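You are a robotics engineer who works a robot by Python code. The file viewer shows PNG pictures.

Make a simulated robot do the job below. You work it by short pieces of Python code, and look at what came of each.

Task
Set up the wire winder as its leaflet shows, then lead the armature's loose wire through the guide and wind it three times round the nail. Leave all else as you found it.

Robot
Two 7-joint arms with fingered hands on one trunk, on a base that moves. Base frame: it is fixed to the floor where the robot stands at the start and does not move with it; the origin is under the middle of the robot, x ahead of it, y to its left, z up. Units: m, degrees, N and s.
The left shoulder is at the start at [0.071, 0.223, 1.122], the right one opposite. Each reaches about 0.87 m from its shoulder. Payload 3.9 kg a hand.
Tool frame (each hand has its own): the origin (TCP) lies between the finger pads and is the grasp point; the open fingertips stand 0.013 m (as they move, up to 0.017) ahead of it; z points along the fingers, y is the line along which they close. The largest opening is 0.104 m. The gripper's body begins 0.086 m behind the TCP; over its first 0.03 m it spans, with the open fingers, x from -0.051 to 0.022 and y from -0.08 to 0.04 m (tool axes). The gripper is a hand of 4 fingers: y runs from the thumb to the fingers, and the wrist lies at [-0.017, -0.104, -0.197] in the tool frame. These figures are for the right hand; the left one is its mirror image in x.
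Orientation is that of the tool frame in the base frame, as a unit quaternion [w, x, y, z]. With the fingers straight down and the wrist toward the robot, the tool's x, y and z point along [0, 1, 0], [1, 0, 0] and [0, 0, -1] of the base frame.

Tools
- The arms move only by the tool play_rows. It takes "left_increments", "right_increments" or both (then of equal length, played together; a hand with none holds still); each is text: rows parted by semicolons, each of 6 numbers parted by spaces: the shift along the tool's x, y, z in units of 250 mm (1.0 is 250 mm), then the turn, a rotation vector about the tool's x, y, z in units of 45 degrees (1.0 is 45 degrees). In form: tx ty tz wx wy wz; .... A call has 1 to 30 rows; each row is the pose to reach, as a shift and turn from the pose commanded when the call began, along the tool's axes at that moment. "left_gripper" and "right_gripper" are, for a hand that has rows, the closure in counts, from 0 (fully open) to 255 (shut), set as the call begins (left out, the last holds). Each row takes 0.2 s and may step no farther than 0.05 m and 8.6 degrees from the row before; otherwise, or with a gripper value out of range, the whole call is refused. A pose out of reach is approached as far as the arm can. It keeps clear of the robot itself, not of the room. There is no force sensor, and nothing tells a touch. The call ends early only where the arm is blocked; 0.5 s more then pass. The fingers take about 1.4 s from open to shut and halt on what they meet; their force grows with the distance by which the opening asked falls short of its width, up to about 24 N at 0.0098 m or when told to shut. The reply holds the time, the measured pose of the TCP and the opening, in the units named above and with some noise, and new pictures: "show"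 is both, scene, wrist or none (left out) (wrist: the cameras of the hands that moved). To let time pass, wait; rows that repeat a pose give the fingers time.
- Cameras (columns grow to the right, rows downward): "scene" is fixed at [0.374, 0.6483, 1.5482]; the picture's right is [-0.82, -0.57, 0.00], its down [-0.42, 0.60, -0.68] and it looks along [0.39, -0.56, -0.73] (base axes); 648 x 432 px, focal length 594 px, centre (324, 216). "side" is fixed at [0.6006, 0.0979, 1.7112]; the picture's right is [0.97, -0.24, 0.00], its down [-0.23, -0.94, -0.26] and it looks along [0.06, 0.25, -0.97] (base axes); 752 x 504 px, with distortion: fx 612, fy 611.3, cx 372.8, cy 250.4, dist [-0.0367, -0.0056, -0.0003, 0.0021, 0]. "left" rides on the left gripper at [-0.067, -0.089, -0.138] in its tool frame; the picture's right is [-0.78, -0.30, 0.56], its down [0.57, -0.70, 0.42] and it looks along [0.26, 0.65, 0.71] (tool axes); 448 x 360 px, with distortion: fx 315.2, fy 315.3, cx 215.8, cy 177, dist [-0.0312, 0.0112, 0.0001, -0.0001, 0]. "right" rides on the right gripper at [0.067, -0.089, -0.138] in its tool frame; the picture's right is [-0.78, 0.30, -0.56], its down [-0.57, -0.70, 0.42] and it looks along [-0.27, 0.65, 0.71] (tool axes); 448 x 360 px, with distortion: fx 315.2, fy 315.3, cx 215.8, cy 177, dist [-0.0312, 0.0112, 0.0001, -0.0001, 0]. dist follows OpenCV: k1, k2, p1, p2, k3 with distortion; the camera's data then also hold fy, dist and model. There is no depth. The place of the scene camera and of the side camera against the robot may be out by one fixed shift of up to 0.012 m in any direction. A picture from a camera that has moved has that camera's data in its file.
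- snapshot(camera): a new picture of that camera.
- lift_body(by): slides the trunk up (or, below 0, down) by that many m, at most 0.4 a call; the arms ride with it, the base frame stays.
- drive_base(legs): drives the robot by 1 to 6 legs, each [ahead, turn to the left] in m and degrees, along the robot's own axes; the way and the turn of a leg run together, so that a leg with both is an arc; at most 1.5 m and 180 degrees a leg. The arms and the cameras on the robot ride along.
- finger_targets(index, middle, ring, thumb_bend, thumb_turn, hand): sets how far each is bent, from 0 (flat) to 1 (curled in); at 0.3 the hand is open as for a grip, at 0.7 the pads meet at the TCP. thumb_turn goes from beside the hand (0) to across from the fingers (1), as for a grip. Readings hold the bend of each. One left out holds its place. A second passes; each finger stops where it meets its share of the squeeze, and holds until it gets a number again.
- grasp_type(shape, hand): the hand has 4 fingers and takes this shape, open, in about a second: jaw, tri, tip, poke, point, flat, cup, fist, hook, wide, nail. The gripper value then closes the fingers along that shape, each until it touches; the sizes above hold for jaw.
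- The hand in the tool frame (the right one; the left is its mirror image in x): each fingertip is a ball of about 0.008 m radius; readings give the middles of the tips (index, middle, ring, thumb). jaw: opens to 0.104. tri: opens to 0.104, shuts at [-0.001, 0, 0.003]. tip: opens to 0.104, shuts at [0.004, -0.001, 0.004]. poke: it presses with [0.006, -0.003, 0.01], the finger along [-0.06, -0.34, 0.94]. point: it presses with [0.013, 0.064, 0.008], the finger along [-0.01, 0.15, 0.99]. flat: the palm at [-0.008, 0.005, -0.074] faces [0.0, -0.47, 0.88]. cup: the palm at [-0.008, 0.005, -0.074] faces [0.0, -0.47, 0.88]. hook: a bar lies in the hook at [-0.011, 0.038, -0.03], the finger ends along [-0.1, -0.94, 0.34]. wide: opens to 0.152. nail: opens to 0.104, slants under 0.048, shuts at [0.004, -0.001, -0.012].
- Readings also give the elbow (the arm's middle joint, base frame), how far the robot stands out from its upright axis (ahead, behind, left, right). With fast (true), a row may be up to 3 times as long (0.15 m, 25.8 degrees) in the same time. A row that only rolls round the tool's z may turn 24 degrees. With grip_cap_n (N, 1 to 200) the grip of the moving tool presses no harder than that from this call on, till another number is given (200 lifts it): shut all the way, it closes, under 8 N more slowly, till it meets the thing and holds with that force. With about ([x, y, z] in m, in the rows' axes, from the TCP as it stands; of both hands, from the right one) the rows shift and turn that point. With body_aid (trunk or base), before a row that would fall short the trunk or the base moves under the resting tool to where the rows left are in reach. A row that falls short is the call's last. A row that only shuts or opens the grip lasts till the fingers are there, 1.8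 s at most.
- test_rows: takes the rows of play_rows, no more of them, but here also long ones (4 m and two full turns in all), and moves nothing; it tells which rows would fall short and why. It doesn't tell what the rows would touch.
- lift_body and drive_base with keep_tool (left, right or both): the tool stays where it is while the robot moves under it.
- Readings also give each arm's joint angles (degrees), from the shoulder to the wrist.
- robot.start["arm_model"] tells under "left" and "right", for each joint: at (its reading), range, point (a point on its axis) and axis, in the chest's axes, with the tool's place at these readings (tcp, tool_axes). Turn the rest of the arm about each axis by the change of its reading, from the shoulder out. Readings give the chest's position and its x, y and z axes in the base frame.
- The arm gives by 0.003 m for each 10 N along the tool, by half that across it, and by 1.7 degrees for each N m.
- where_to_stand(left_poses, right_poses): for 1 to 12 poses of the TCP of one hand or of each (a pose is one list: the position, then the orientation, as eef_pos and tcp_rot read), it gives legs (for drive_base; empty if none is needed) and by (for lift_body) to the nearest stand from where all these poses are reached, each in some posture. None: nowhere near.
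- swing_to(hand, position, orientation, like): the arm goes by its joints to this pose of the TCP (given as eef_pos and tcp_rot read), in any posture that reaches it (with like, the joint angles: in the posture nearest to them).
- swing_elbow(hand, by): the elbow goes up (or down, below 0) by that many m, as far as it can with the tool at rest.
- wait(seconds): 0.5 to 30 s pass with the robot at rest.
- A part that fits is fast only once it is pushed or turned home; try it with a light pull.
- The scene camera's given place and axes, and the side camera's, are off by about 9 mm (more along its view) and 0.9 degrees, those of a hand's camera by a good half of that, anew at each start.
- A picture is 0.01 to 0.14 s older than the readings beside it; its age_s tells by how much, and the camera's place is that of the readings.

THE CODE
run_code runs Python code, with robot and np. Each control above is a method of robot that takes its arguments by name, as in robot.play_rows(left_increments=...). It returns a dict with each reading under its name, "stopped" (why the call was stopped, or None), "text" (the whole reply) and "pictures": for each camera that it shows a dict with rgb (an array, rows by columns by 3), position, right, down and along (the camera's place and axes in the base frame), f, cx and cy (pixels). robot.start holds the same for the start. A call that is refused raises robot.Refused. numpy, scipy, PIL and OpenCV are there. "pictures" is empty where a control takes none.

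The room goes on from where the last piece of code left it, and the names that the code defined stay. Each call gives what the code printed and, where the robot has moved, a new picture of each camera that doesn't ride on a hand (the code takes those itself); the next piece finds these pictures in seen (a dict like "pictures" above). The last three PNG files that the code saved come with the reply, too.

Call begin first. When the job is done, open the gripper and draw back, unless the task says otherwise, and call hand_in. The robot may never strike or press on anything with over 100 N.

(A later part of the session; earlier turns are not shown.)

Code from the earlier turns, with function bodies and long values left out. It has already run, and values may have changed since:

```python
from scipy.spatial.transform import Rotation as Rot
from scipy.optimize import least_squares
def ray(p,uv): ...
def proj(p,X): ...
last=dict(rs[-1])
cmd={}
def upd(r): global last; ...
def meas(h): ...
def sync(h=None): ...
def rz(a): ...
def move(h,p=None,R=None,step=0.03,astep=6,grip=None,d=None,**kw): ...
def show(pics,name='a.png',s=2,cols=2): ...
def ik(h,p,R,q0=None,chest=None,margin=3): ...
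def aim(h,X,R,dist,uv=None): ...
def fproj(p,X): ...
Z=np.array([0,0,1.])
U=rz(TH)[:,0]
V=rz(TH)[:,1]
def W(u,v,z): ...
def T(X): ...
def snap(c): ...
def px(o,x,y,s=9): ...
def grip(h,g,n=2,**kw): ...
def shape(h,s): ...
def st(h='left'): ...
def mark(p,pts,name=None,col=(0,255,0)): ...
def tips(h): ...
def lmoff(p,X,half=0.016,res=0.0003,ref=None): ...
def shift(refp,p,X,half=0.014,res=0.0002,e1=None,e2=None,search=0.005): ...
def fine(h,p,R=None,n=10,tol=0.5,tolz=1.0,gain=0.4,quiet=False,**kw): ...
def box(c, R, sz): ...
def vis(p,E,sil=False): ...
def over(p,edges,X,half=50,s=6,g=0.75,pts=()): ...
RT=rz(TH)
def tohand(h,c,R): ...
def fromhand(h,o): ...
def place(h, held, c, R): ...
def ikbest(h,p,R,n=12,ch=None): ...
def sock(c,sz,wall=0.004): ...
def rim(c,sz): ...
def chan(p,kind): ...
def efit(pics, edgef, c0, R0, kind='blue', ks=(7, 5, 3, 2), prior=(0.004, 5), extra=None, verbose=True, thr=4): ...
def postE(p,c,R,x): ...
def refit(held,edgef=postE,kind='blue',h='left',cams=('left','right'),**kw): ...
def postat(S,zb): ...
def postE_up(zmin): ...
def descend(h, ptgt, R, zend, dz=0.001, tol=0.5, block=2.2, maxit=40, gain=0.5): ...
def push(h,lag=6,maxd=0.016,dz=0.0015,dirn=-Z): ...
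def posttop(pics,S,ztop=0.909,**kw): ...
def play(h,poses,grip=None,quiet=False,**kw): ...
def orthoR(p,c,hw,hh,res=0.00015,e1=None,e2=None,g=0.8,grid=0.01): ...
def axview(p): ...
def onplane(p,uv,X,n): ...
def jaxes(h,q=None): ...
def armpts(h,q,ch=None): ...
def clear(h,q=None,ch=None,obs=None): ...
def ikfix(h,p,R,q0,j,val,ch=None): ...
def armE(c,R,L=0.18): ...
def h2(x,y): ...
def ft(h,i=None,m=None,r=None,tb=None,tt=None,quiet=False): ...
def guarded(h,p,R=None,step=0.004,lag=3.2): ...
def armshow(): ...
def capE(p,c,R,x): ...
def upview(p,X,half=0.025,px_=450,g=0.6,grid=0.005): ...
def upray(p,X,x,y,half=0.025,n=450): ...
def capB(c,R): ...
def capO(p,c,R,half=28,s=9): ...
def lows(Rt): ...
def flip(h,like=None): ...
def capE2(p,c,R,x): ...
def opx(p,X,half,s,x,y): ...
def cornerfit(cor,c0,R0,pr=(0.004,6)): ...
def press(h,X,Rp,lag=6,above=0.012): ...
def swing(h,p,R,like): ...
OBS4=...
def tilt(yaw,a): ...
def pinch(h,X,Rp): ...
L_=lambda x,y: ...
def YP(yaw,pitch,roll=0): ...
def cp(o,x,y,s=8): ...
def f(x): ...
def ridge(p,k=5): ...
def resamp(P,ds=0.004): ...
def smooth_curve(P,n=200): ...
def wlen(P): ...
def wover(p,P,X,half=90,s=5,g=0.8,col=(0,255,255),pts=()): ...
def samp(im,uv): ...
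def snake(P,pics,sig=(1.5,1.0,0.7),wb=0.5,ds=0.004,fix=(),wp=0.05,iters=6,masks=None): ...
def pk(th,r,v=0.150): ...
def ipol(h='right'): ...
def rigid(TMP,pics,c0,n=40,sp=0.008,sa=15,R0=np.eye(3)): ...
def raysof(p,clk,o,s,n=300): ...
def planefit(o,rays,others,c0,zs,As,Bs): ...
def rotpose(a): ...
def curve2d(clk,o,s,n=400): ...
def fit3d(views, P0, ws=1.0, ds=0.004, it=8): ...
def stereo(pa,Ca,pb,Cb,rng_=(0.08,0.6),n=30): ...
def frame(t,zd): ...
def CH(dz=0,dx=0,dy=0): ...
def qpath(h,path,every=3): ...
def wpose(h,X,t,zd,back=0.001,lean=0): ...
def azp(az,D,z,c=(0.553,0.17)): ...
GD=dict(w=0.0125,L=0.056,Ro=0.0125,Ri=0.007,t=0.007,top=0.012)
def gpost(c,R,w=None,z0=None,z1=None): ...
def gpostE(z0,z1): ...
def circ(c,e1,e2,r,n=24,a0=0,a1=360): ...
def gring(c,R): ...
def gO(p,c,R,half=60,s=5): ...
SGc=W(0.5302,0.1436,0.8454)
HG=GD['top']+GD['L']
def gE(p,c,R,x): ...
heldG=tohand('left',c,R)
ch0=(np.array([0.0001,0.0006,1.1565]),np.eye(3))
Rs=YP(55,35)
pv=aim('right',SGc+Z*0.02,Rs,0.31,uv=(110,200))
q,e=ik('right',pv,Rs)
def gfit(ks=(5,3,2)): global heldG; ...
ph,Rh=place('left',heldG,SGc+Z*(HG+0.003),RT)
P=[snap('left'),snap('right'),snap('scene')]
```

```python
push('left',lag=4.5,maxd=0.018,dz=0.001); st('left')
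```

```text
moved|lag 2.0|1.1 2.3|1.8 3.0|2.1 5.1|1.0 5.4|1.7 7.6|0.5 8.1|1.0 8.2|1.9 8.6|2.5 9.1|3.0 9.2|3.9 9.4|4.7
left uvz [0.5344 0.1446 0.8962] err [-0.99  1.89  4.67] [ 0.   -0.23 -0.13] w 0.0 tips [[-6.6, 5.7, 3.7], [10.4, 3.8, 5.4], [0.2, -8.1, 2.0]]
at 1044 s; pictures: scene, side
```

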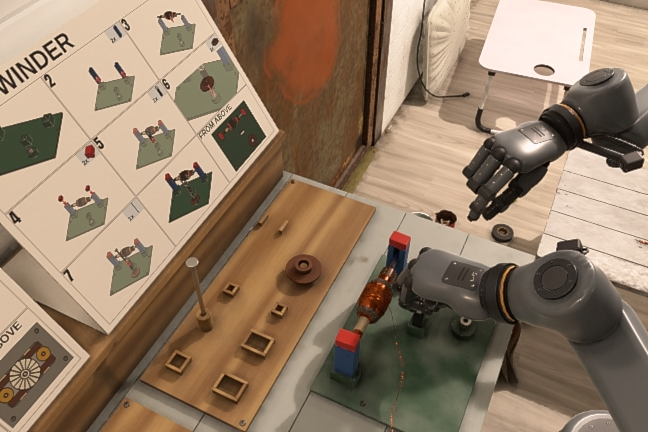

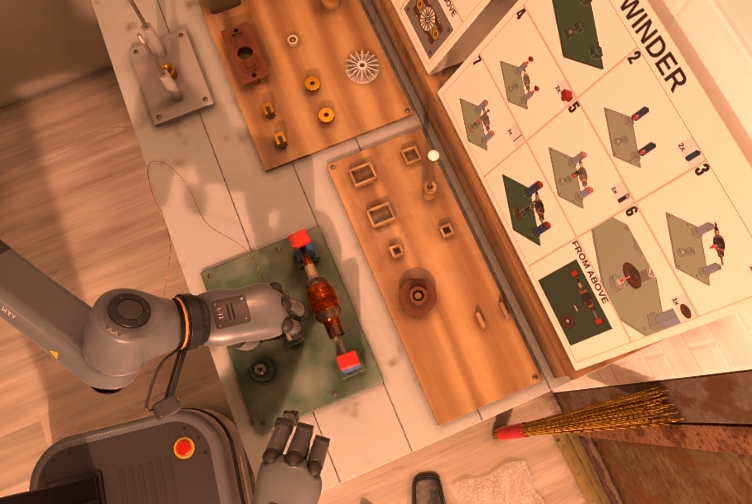

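```python
move('left',d=Z*0.0035,quiet=True)
for g in (225,205,185): grip('left',g,grip_cap_n=5)
move('left',d=Z*0.012,step=0.004,quiet=True); move('left',d=Z*0.03,step=0.01)
g1=snap('left')
move('left',W(0.50,0.235,0.955),YP(-12,25),step=0.02)
P=[snap('left'),snap('right'),snap('scene'),g1]
c,R,_=efit(P,gpostE(-0.044,-0.016),W(0.5302,0.1436,0.8935),RT,'dark',ks=(4,3,2)); print(T(c))
show([gO(P[0],c,R,50,6),gO(P[1],c,R,50,6),gO(P[2],c,R,37,8)],s=1,cols=3)
```

```text
left uvz [0.5324 0.1445 0.9369] err mm [-2.9  1.8 -0.1] deg [ 0.1 -0.1 -0. ] w 0.0274
left uvz [0.4986 0.238  0.9546] err mm [-1.4  3.  -0.4] deg [ 0.1  0.1 -0.3] w 0.0274
fit n 82 med px 0.07 out 0.22 d [-0.8 -0.9 -0. ] tilt uvz [0.1 0.6 0.2] extra []
[0.5294 0.1427 0.8935]
at 1052 s; pictures: scene, side, a.png
```

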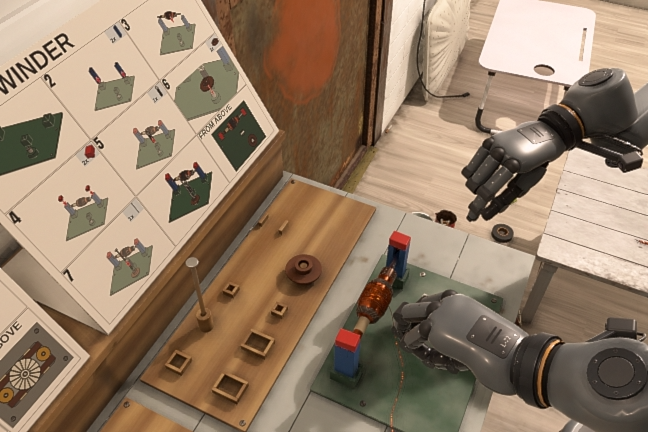

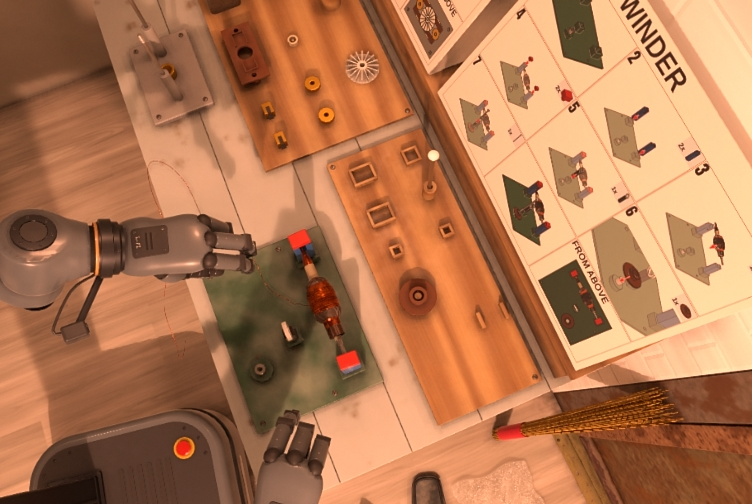

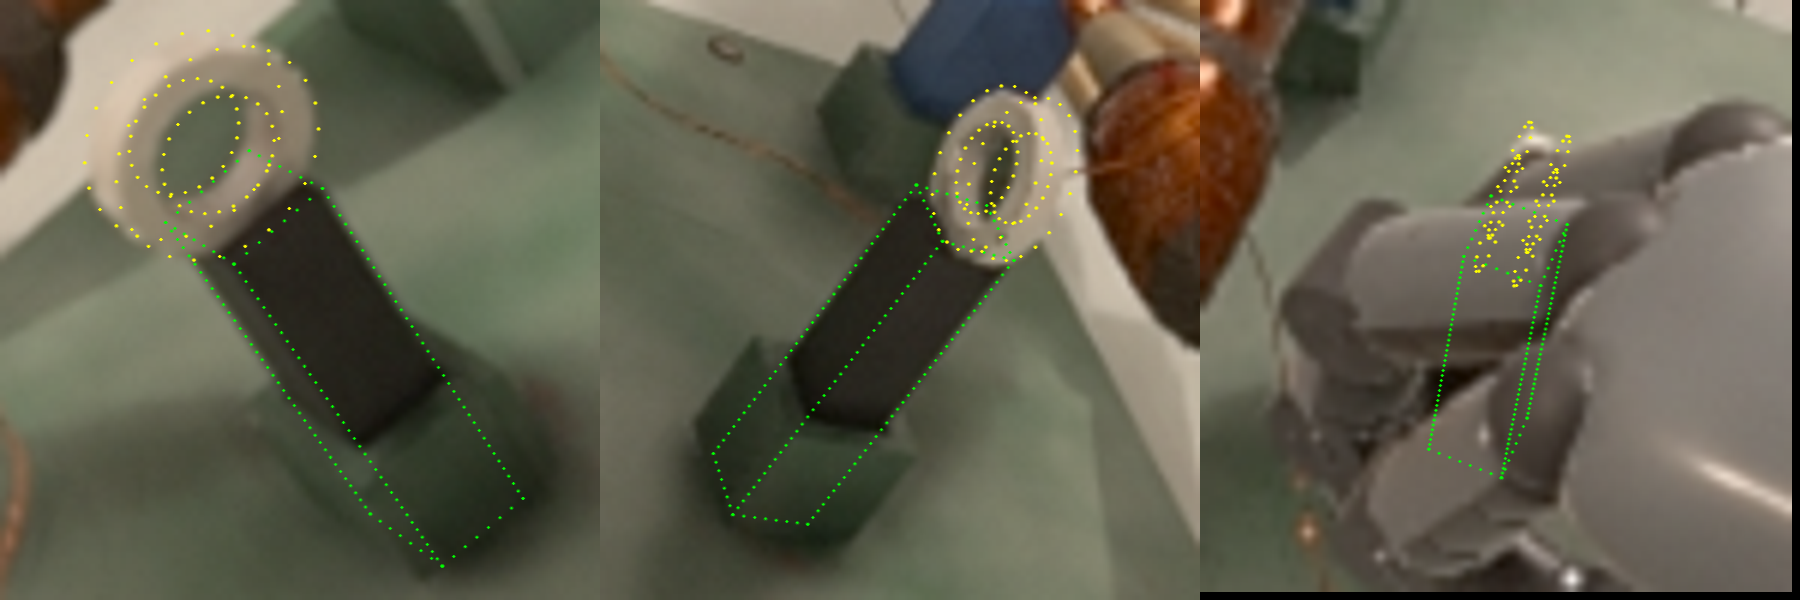

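```python
GC=W(0.5296,0.1430,0.8928); GD['Ro']=0.0123
OBS4.append(((0.522,0.13,0.82),(0.537,0.156,0.906)))
DX=W(0.7158,0.1261,0.843)
move('right',W(0.52,0.0,1.0),YP(40,25)); move('left',W(0.53,0.26,1.0),YP(-20,20))
r=upd(robot.lift_body(by=-0.05,keep_tool='both'))
pv=aim('right',DX,YP(30,22),0.24,uv=(112,190)); print(T(pv)); q,e=ik('right',pv,YP(30,22)); print(q.round(0),e,clear('right',q,obs=OBS4))
pl_=aim('left',DX,YP(-25,18),0.27,uv=(330,190)); print(T(pl_)); q,e=ik('left',pl_,YP(-25,18)); print(q.round(0),e,clear('left',q,obs=OBS4))
```

```text
right uvz [0.5203 0.0005 1.0007] err mm [0.3 0.5 0.7] deg [ 0.   0.  -0.2] w 0.0286
left uvz [0.5285 0.2645 1.0007] err mm [-1.5  4.5  0.7] deg [-0.   0.2 -0. ] w 0.0272
[0.7009 0.0481 0.8975]
[ 66.  21. -81.  71.  19. -27.  64.] 0.0002778851096246258 0.06219970423306853
[0.6804 0.2137 0.9247]
[ 19.  69. -32. 107.  44. -33.  30.] 0.009060174540459726 0.08624345848000603
at 1056 s; pictures: scene, side
```

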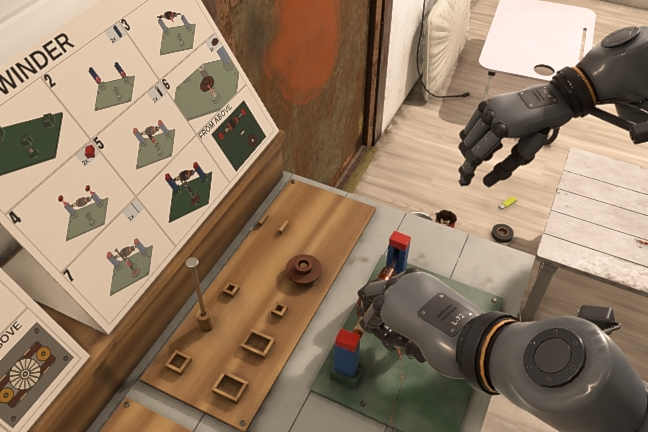

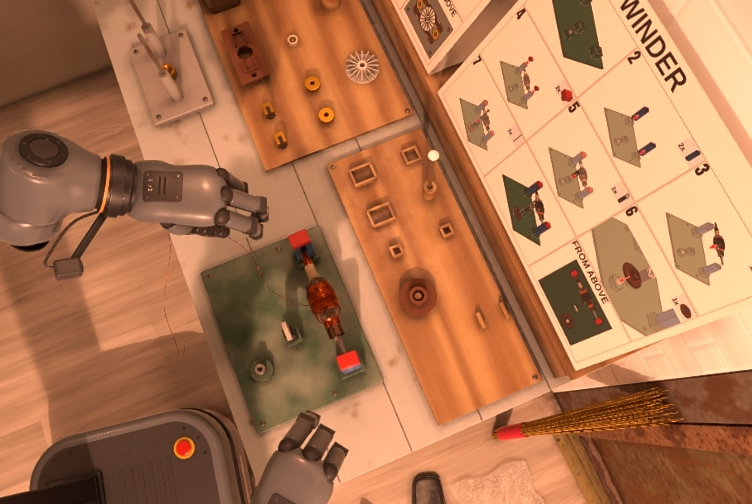

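```python
move('right',np.r_[pv[:2],1.0],YP(30,22)); move('right',pv+Z*0.015,step=0.02)
move('left',np.r_[pl_[:2],1.0],YP(-25,18)); move('left',pl_+Z*0.015,step=0.02)
d1=snap('left'); d2=snap('right'); d3=snap('scene'); d4=snap('side')
def disk(c,R,r,dz): return circ(c+R[:,2]*dz,R[:,0],R[:,1],r,36)
dc=W(0.7158,0.1261,0.850)
show([over(p,[disk(dc,RT,0.011,0),disk(dc,RT,0.025,-0.010)],DX,half=h_,s=600//(2*h_)) for p,h_ in ((d1,50),(d2,50),(d3,30))],s=1,cols=3); show([d1,d2],'b.png',s=2)
```

```text
right uvz [0.7003 0.0486 1.0018] err mm [-0.6  0.5  1.8] deg [ 0.1  0.1 -0.1] w 0.0287
right uvz [0.7007 0.0478 0.9135] err mm [-0.1 -0.3  1. ] deg [ 0.2  0.  -0.2] w 0.0287
left uvz [0.6785 0.2174 1.    ] err mm [-1.9  3.8  0. ] deg [-0.2 -0.1 -0.4] w 0.0272
left uvz [0.6771 0.215  0.9379] err mm [-3.3  1.3 -1.8] deg [-0.2 -0.1 -0.4] w 0.0272
at 1063 s; pictures: scene, side, a.png, b.png
```

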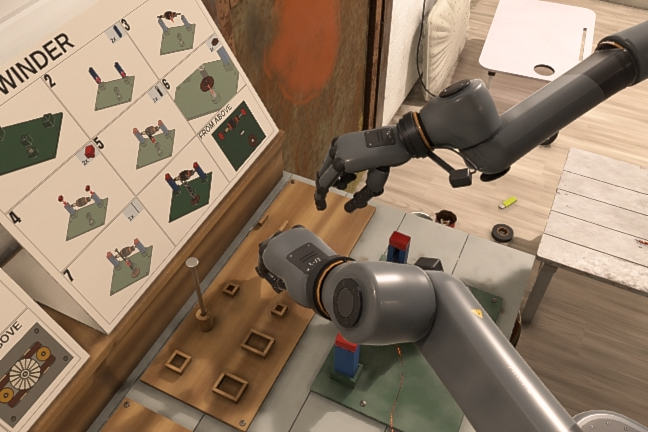

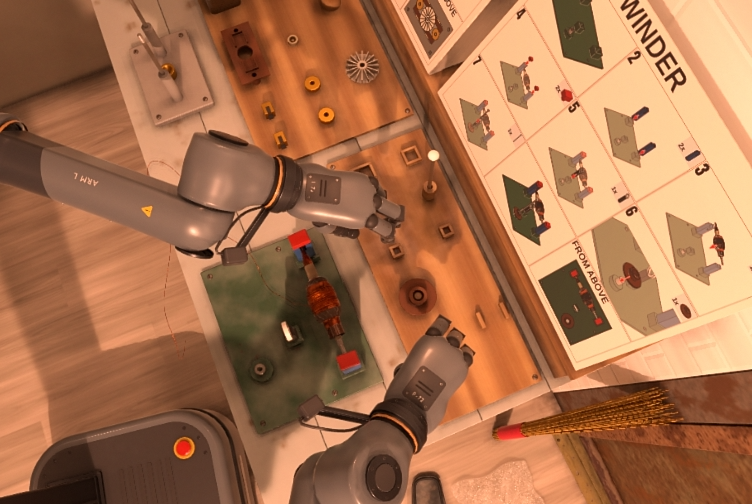

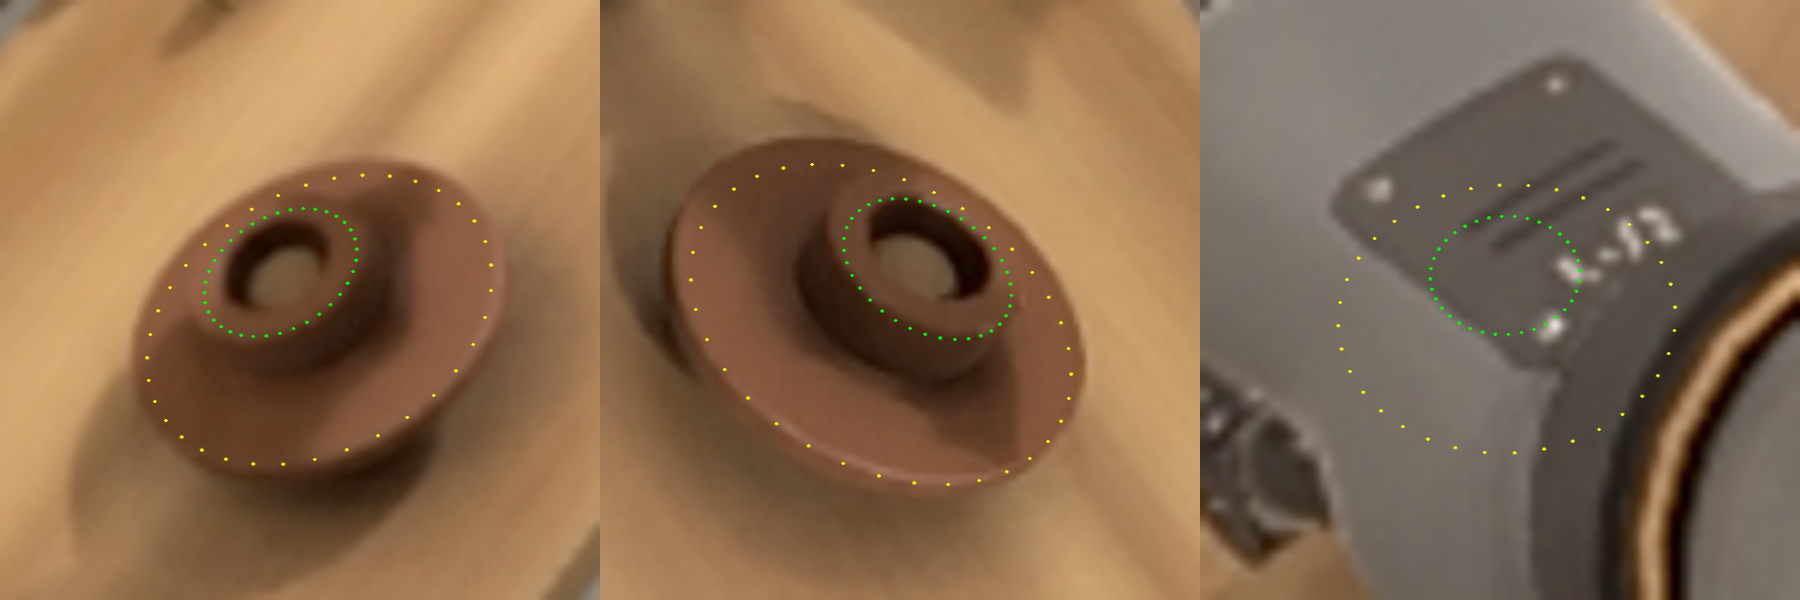

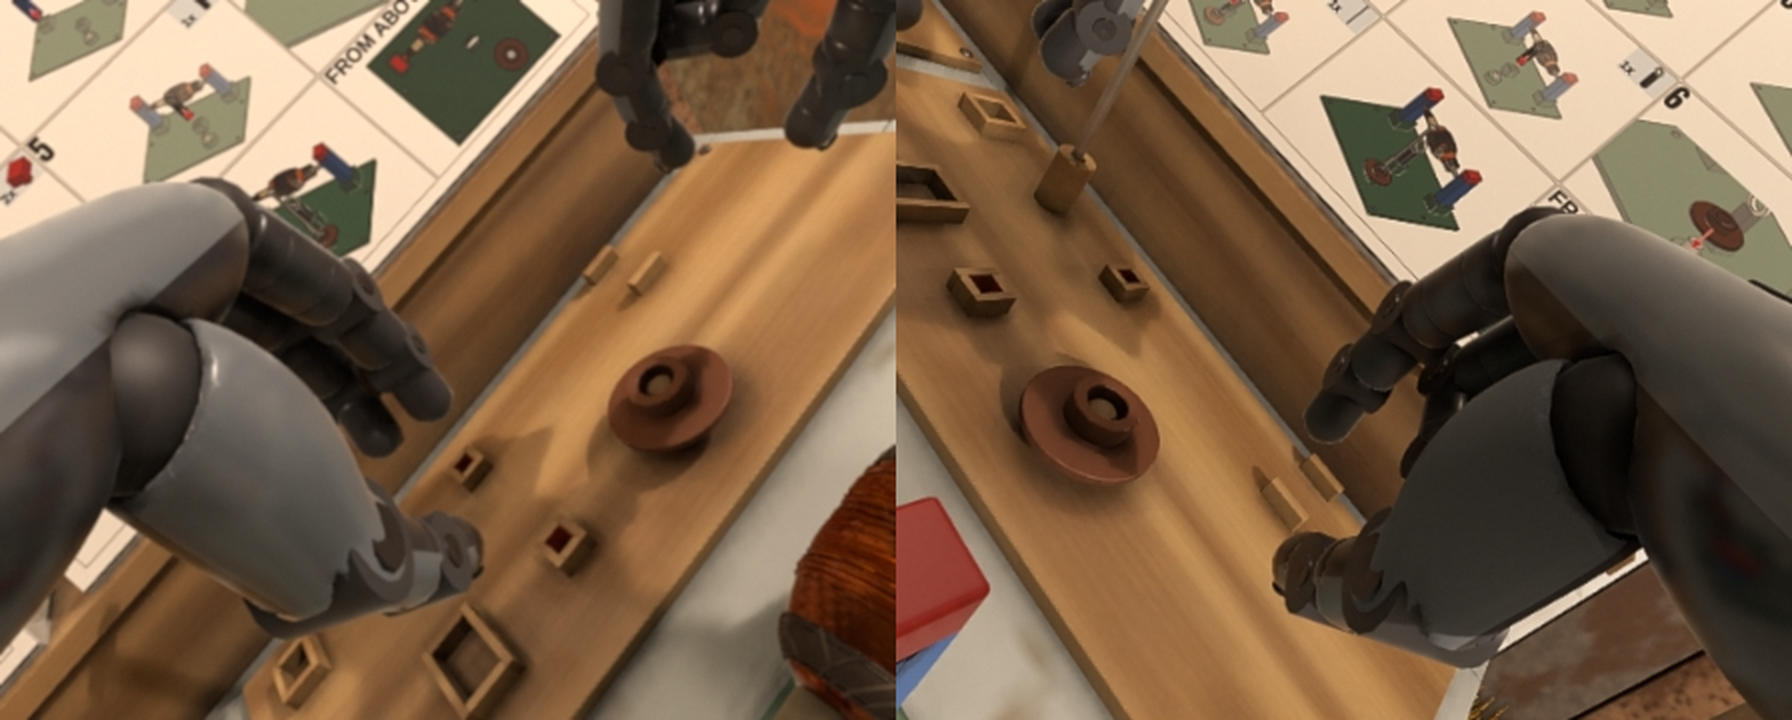

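```python
def circfit(obs,c0,R0,free_tilt=True,prior=None):
    # obs: list of (pic, uv, group); groups: dict name->(r0,dz0); returns centre, R, groups
    G=prior; names=list(G); n=len(names)
    def pose(x): return c0+x[:3],Rot.from_rotvec([x[3],x[4],0]).as_matrix()@R0
    a=np.linspace(0,2*np.pi,240)
    def f(x):
        c,R=pose(x); r=[]
        for p,uv,g in obs:
            k=names.index(g); rr=G[g][0]+x[5+2*k]; dz=G[g][1]+x[6+2*k]
            o,d=ray(p,uv); cc=c+R[:,2]*dz; X=o+d*((cc-o)@R[:,2])/(d@R[:,2]); e=X-cc; Y=cc+e/np.linalg.norm(e)*rr
            t=np.cross(R[:,2],e); u0,u1=fproj(p,np.array([Y,Y+t*0.01])); tt=(u1-u0)/np.linalg.norm(u1-u0); dd=u0-uv; r.append((dd[0]*tt[1]-dd[1]*tt[0])/0.5)
        return np.r_[r,x[:3]/0.01,x[3:5]/(0.1 if free_tilt else 0.003),[x[5+2*k]/G[g][2] for k,g in enumerate(names)],[x[6+2*k]/G[g][3] for k,g in enumerate(names)]]
    s=least_squares(f,np.zeros(5+2*n),loss='soft_l1',x_scale=1e-3); c,R=pose(s.x)
    out={g:(G[g][0]+s.x[5+2*k],G[g][1]+s.x[6+2*k]) for k,g in enumerate(names)}
    print('rms',np.round(np.std(s.fun[:len(obs)])*.5,2),'c',T(c),'axis',T(R[:,2]).round(3),{g:np.round(np.array(v)*1000,1).tolist() for g,v in out.items()}); return c,R,out
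def org(p,X,half): c=proj(p,X); return (int(round(c[0]))-half,int(round(c[1]))-half)
o1,o2=org(d1,DX,50),org(d2,DX,50)
obs=[(d1,cp(o1,*q,6),'fl') for q in [(132,355),(160,282),(240,198),(330,161),(420,166),(488,215),(505,275)]]+[(d2,cp(o2,*q,6),'fl') for q in [(80,215),(140,153),(220,138),(320,162),(410,228),(470,310),(485,375),(430,463),(340,478),(200,436),(100,335)]]
obs+=[(d1,cp(o1,*q,6),'bore') for q in [(222,285),(245,243),(295,220),(330,245),(310,287),(250,311)]]+[(d2,cp(o2,*q,6),'bore') for q in [(267,222),(298,199),(360,222),(391,272),(360,301),(295,272)]]
obs+=[(d1,cp(o1,*q,6),'hub') for q in [(187,305),(240,345),(320,315),(365,250)]]+[(d2,cp(o2,*q,6),'hub') for q in [(228,225),(265,295),(350,341),(420,300),(285,173)]]
dc,dR,dG=circfit(obs,dc,RT,False,dict(bore=(0.0075,0,0.003,1e-5),hub=(0.0127,0,0.003,1e-5),fl=(0.0267,-0.010,0.003,0.004)))
show([over(p,[disk(dc,dR,*dG['hub'])+disk(dc,dR,*dG['bore']),disk(dc,dR,*dG['fl'])],DX,half=h_,s=600//(2*h_)) for p,h_ in ((d1,50),(d2,50),(d4,25))],s=1,cols=3)
```

```text
rms 0.43 c [0.7144 0.1267 0.8529] axis [0.001 0.001 1.   ] {'bore': [7.8, 0.0], 'hub': [12.8, -0.0], 'fl': [26.5, -9.9]}
at 1063 s; pictures: a.png
```

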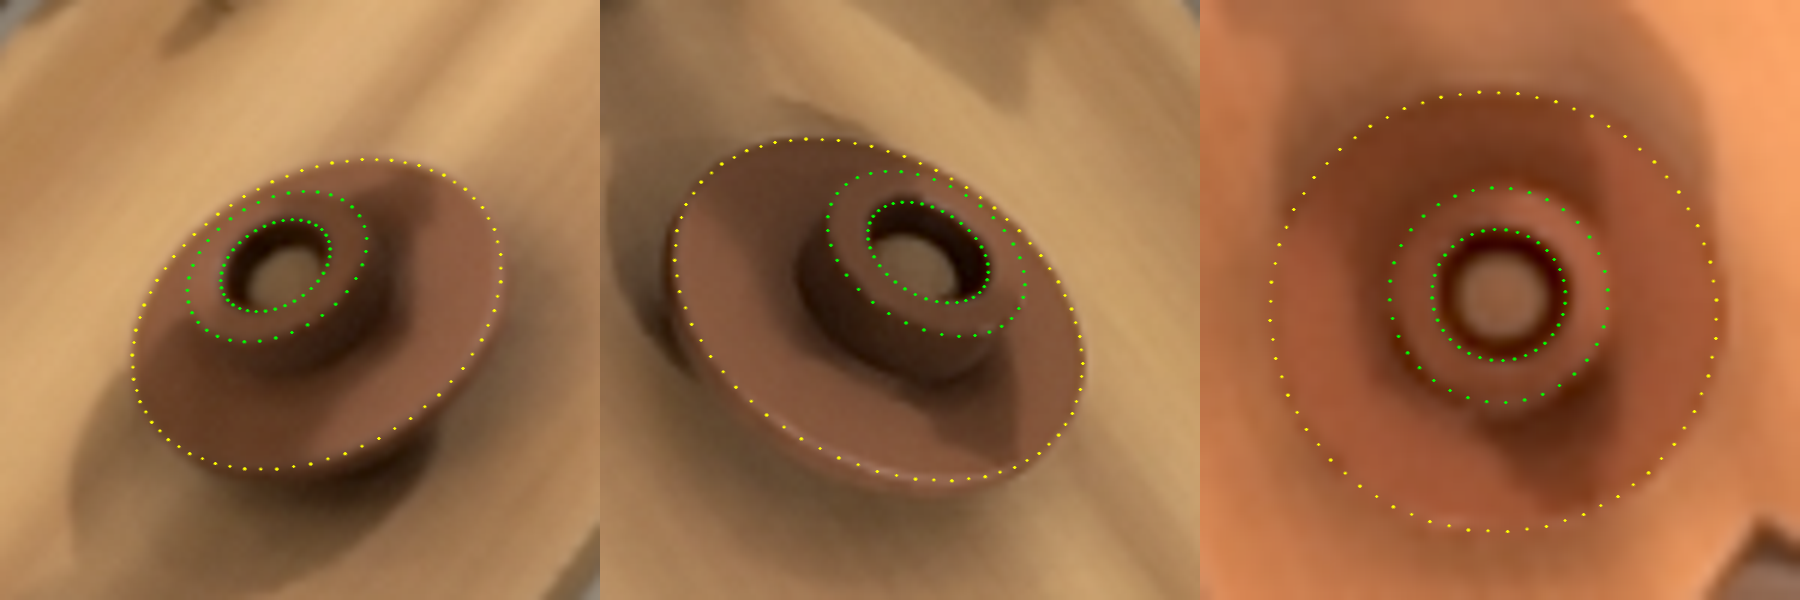

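```python
w_,tp=grip('left',122); print(w_,tp[[0,1,3]]); w_,tp2=grip('left',98); print(w_,tp2[[0,1,3]])
ctool=np.array([(tp[0,0]+tp[1,0])/2,((tp[0,1]+tp[1,1])/2+tp[3,1])/2+0.0007,(tp[0,2]+tp[1,2])/4+tp[3,2]/2]); print(ctool)
Rg=YP(-45,0); pg=np.r_[dc[:2],0.8413]-Rg@ctool
q,e=ik('left',pg,Rg); print(q.round(0),e,clear('left',q,obs=OBS4))
move('right',d=-V*0.05+Z*0.0)
move('left',pg+Z*0.09,Rg,step=0.02); move('left',pg+Z*0.035,Rg,step=0.015); fine('left',pg+Z*0.018,Rg,step=0.008,tol=0.8); print(last['left_joint angles'],clear('left',obs=OBS4))
d1=snap('left'); d2=snap('right')
def dE(c,R): return [disk(c,R,*dG['hub'])+disk(c,R,*dG['bore']),disk(c,R,*dG['fl'])]
show([over(p,dE(dc,dR),DX,half=h_,s=900//(2*h_),pts=tips('left')) for p,h_ in ((d1,90),(d2,75))],s=1,cols=3)
```

```text
0.0514 [[-0.0099  0.0343  0.0037]
 [ 0.0112  0.035   0.004 ]
 [ 0.0009 -0.0353  0.0027]]
0.0637 [[-0.0103  0.0393  0.0037]
 [ 0.0116  0.0391  0.0045]
 [ 0.0001 -0.0407  0.0029]]
[0.0006 0.0004 0.0033]
[ 46.  50. -50.  79.  72. -47.  -8.] 0.003868214332541265 0.044371711906301986
right uvz [ 0.7012 -0.0006  0.9138] err mm [0.3 1.2 1.3] deg [ 0.2 -0.  -0.3] w 0.0287
left uvz [0.7113 0.1296 0.9325] err mm [-2.4  3.1 -2.1] deg [ 0.1  0.  -0.2] w 0.0638
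left uvz [0.7107 0.1293 0.8796] err mm [-2.9  2.7  0. ] deg [ 0.1  0.  -0.2] w 0.0638
left uvz [0.7138 0.1262 0.8624] off [ 0.2 -0.3 -0.2] [ 0.    0.   -0.22] w 0.0638 it 3
[47.3, 52.9, -51.1, 81.4, 73.6, -47.8, -6.2] 0.06227922193111049
at 1071 s; pictures: scene, side, a.png
```

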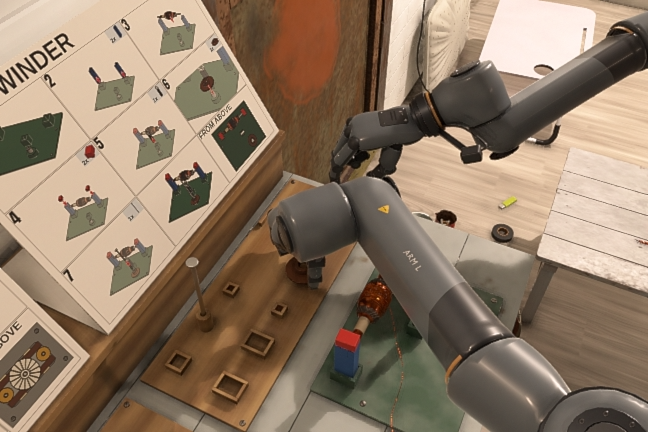

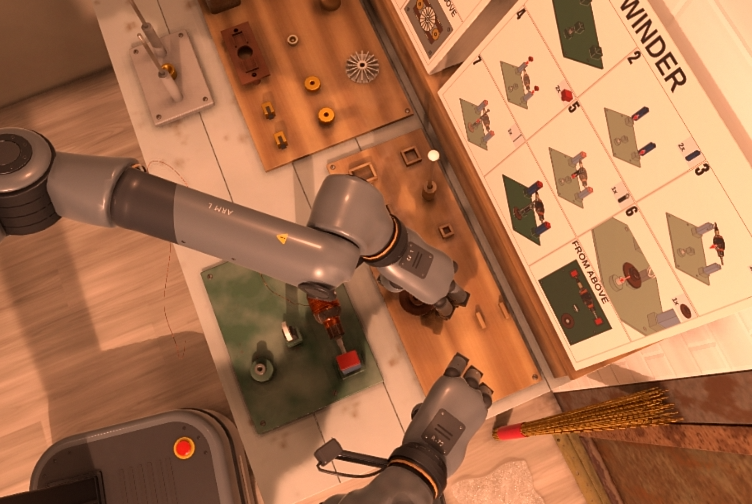

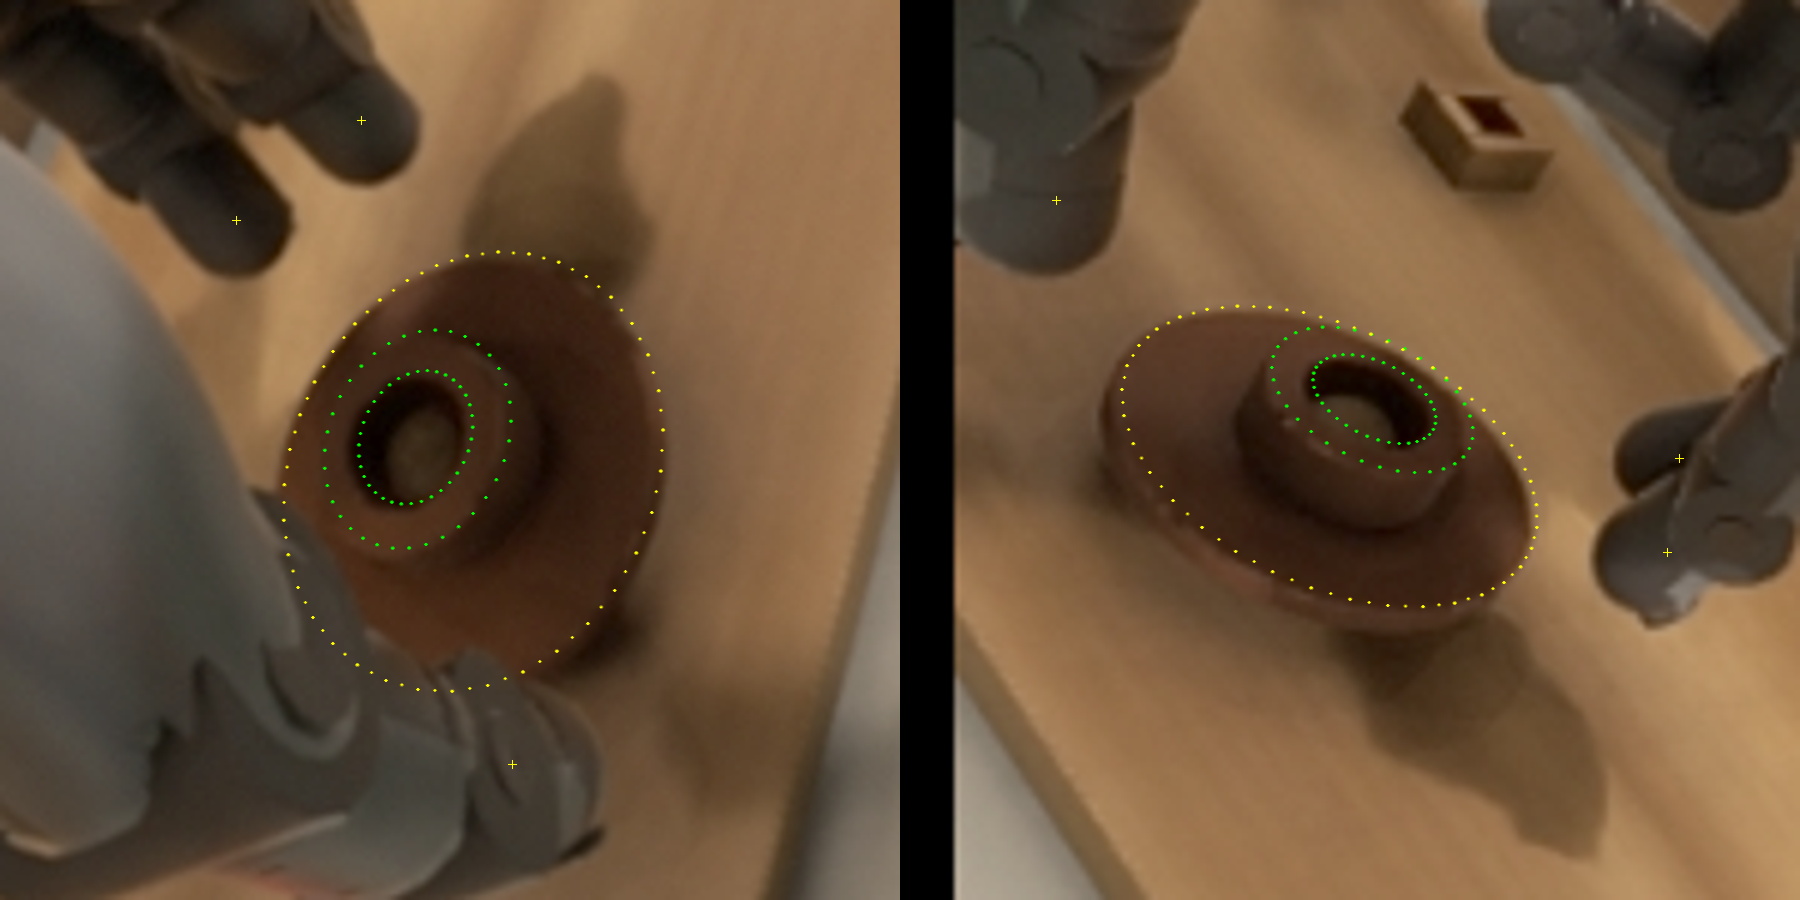

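```python
dc=dc-U*0.0011+V*0.0005-Z*0.0004
pg=np.r_[dc[:2],0.8405]-Rg@ctool
move('left',d=pg-meas('left')[0]+Z*0.004,step=0.004,quiet=True); off=cmd['left'][0]-meas('left')[0]
fine('left',pg,Rg,tol=0.7,tolz=0.6); print([T(t).round(4) for t in tips('left')])
print(grip('left',118,grip_cap_n=4)[0]); print(grip('left',255,n=3,grip_cap_n=4)[0]); print(grip('left',255,n=3,grip_cap_n=8)); print([T(t).round(4) for t in tips('left')])
d1=snap('left'); d2=snap('right')
show([over(p,dE(dc,dR),DX,half=h_,s=900//(2*h_),pts=tips('left')) for p,h_ in ((d1,90),(d2,75))],s=1,cols=3)
```

```text
left uvz [0.7146 0.1282 0.8454] off [2.1 1.2 1.6] [-0.14  0.07  0.19] w 0.0638 it 9
[array([0.7352, 0.0932, 0.8418]), array([0.7505, 0.1088, 0.8409]), array([0.7304, 0.1537, 0.8991]), array([0.6858, 0.1569, 0.8425])]
0.0557
0.0459
(0.0458, array([[-0.0101,  0.0308,  0.0045],
       [ 0.0111,  0.0302,  0.0036],
       [ 0.0297, -0.0048, -0.062 ],
       [-0.001 , -0.0319,  0.0033]]))
[array([0.7295, 0.0995, 0.8406]), array([0.7441, 0.1149, 0.8414]), array([0.7324, 0.153 , 0.9069]), array([0.6915, 0.1501, 0.8417])]
at 1080 s; pictures: scene, side, a.png
```

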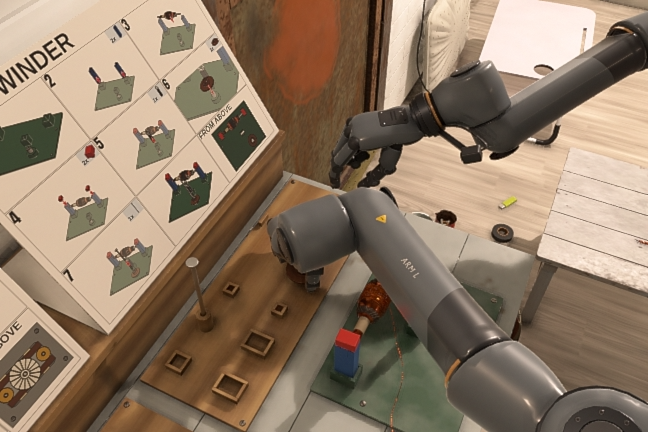

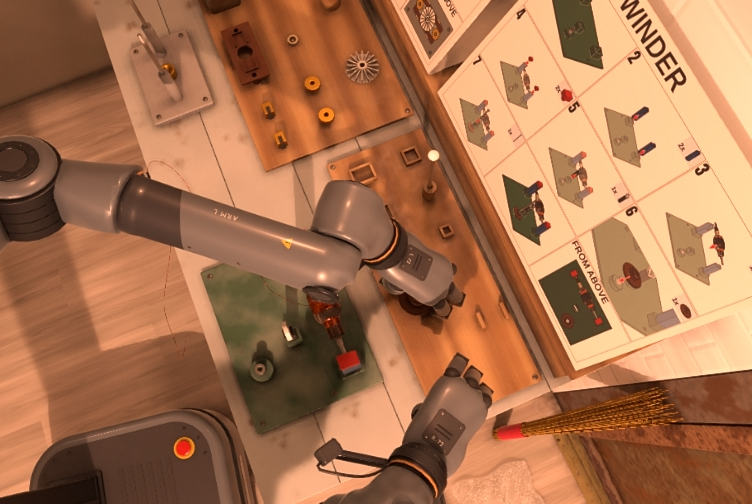

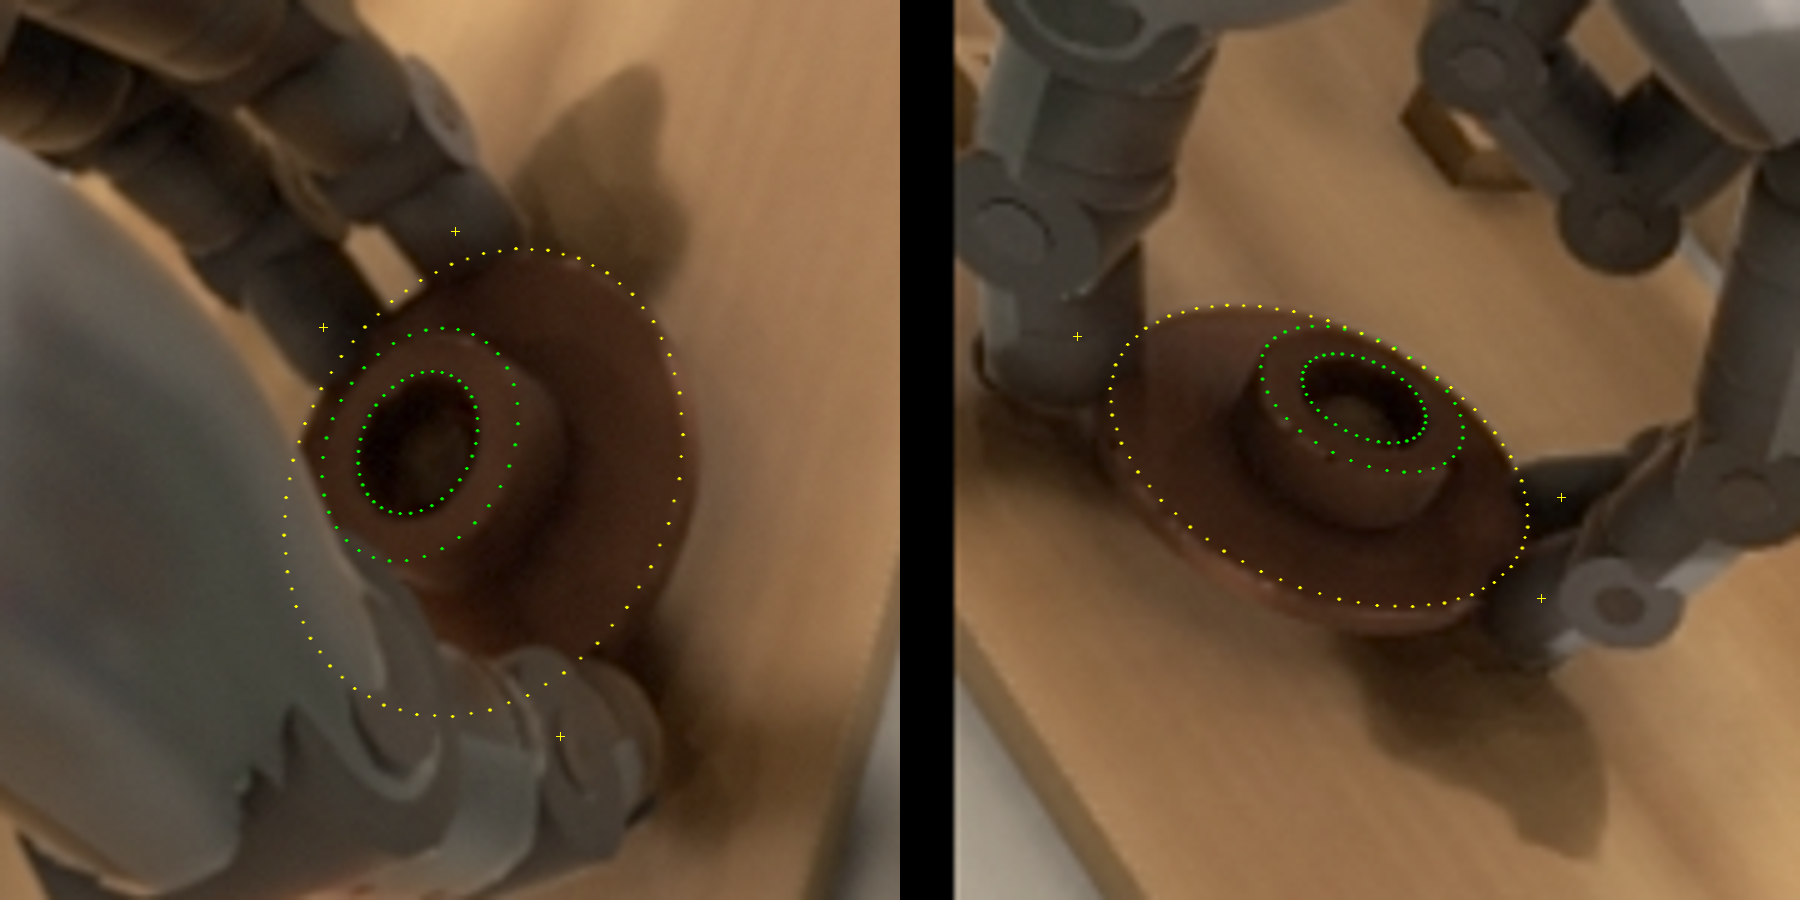

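```python
heldD=tohand('left',dc-Z*0.001,dR)
move('left',d=Z*0.008,step=0.002); print(np.array(last['left_fingertips'])[[0,1,3]].tolist()); move('left',d=Z*0.02,step=0.003)
d1=snap('left'); d2=snap('right'); c,R=fromhand('left',heldD); print(np.array(last['left_fingertips'])[[0,1,3]].tolist())
show([over(p,dE(c,R),c-Z*0.01,half=h_,s=900//(2*h_),pts=tips('left')) for p,h_ in ((d1,90),(d2,75))],s=1,cols=3)
```

```text
left uvz [0.7139 0.1272 0.8509] err mm [-2.6  2.4 -1.2] deg [-0.2  0.2 -0. ] w 0.0452
[[-0.0101, 0.0308, 0.0045], [0.0111, 0.0302, 0.0036], [-0.001, -0.0319, 0.0033]]
left uvz [0.7141 0.1267 0.8719] err mm [-2.4  2.  -0.2] deg [-0.2  0.2 -0. ] w 0.0452
[[-0.0101, 0.0308, 0.0045], [0.0111, 0.0302, 0.0036], [-0.001, -0.0319, 0.0033]]
at 1083 s; pictures: scene, side, a.png
```

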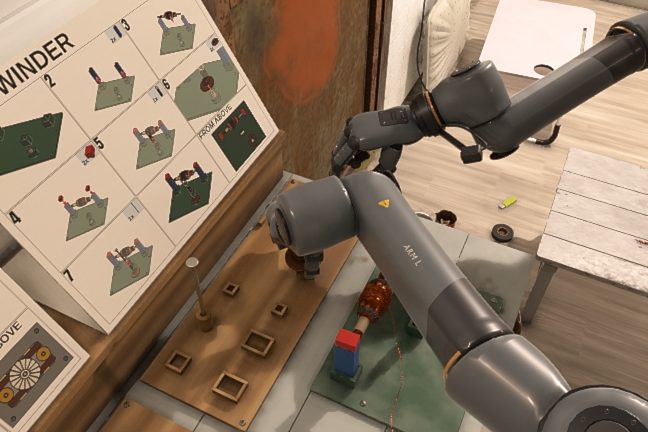

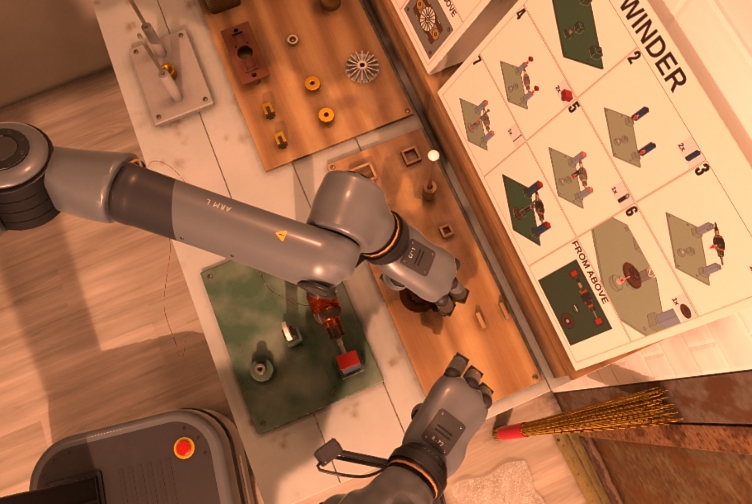

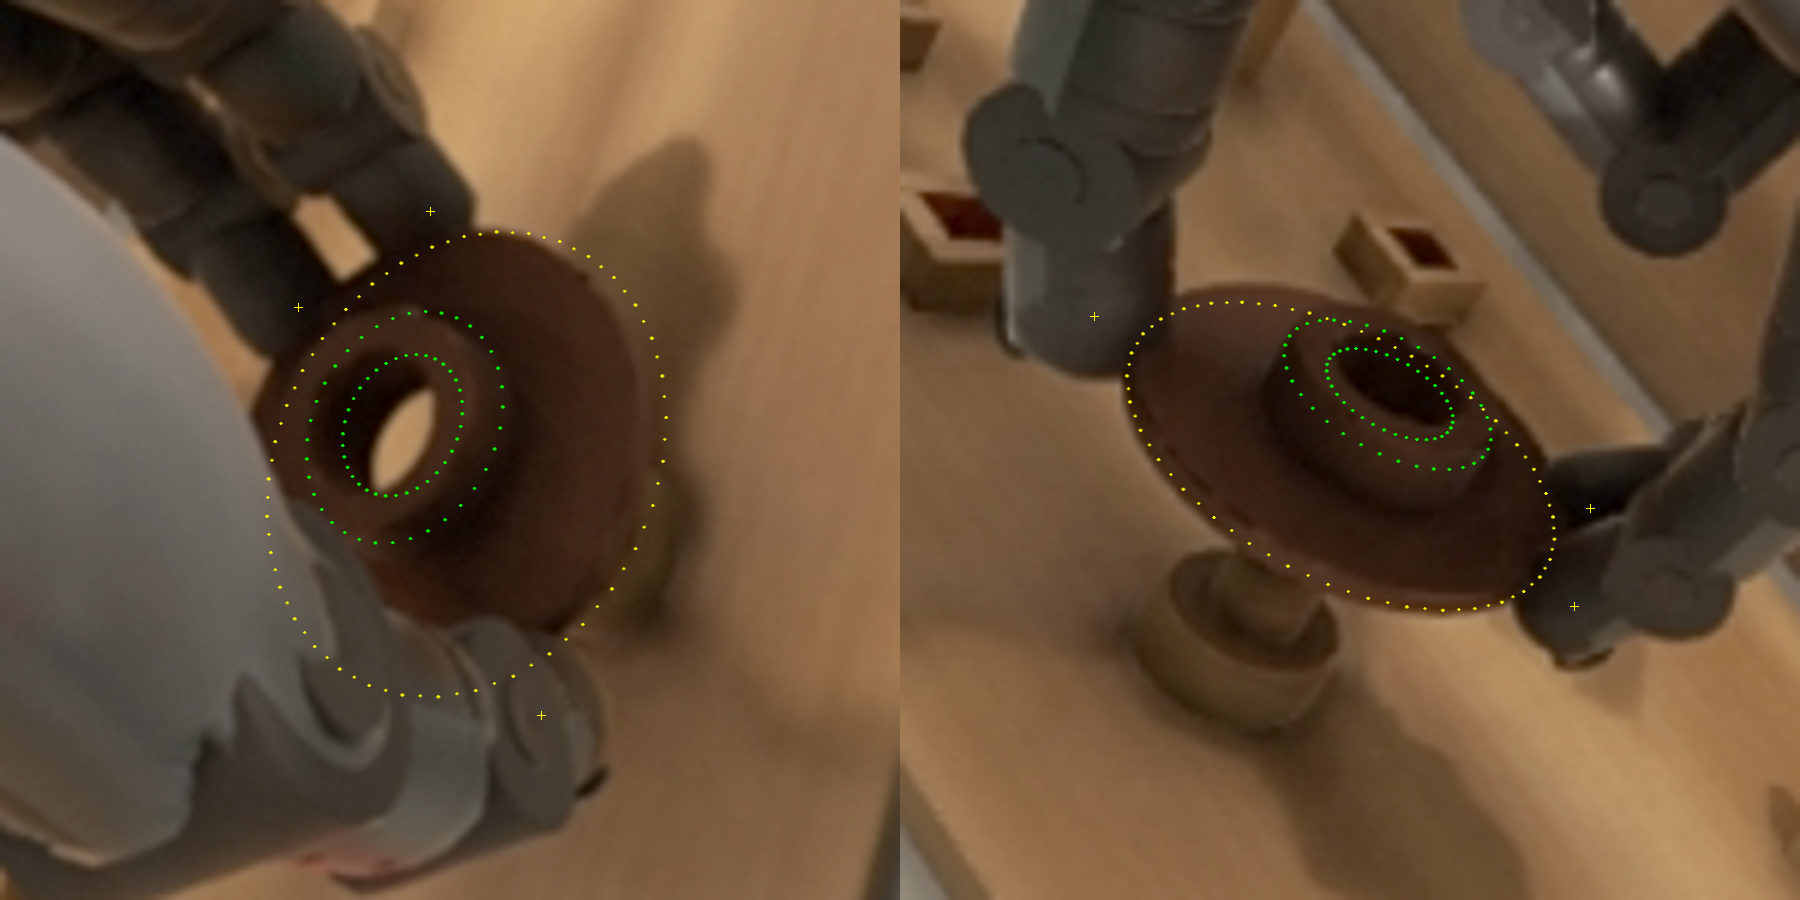

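```python
BX=W(0.4713,0.1148,0.8513)
move('right',d=Z*0.09-V*0.03)
move('left',d=Z*0.07,step=0.015)
r=upd(robot.lift_body(by=0.05)); sync()
Rs=YP(60,40); pv=aim('right',BX+Z*0.005,Rs,0.30,uv=(110,200)); print(T(pv)); q,e=ik('right',pv,Rs); print(q.round(0),e,clear('right',q,obs=OBS4))
move('right',W(0.47,-0.05,1.0),Rs); move('right',pv,Rs)
b0=snap('right')
ph=np.r_[BX[:2],0.99]-Rg@np.array([0,0,0])
move('left',ph,Rg,step=0.015); print(last['left_joint angles'],T(meas('left')[0]))
b1=snap('left'); b2=snap('scene'); b3=snap('side')
move('left',np.r_[BX[:2],0.885],Rg,step=0.012); print(last['left_joint angles'],clear('left',obs=OBS4))
d1=snap('left'); d2=snap('right'); c,R=fromhand('left',heldD)
show([over(p,dE(c,R),c-Z*0.015,half=h_,s=900//(2*h_),pts=tips('left')) for p,h_ in ((d1,90),(d2,56))],s=1,cols=3)
show([over(p,[disk(BX,RT,0.007,0)+disk(BX,RT,0.0036,0),disk(BX,RT,0.0155,-0.015)],BX-Z*0.008,half=30,s=12) for p in (b0,b1)],'b.png',s=1)
print(org(d1,c-Z*0.015,90),org(d2,c-Z*0.015,56),org(b0,BX-Z*0.008,30),org(b1,BX-Z*0.008,30))
```

```text
right uvz [ 0.7014 -0.0328  1.0032] err mm [ 0.5 -0.9  0.7] deg [ 0.2  0.  -0.2] w 0.0287
left uvz [0.7144 0.1262 0.9436] err mm [-2.1  1.5  1.5] deg [-0.2  0.2 -0. ] w 0.0452
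[ 0.4588 -0.0157  0.9207]
[ 26.  53. -68. 115.  11.   2.  32.] 0.00045678088416552004 0.1469807406597302
right uvz [ 0.4683 -0.0513  1.0009] err mm [-1.7 -1.3  0.9] deg [-0.1 -0.2  0.1] w 0.0287
right uvz [ 0.4591 -0.0162  0.9208] err mm [ 0.3 -0.5  0.1] deg [-0.1 -0.3  0.1] w 0.0287
left uvz [0.4694 0.1165 0.9916] err mm [-1.9  1.7  1.6] deg [ 0.  -0.1 -0.2] w 0.0447
[21.7, 91.7, -40.4, 143.6, 54.8, -43.4, 34.6] [0.4694 0.1165 0.9916]
left uvz [0.471  0.1168 0.8872] err mm [-0.3  2.   2.2] deg [ 0.  -0.1 -0.2] w 0.0451
[14.0, 77.6, -49.5, 132.8, 35.6, -40.3, 33.4] 0.12168885930268403
(129, 145) (67, 125) (71, 183) (273, 250)
at 1097 s; pictures: scene, side, a.png, b.png
```

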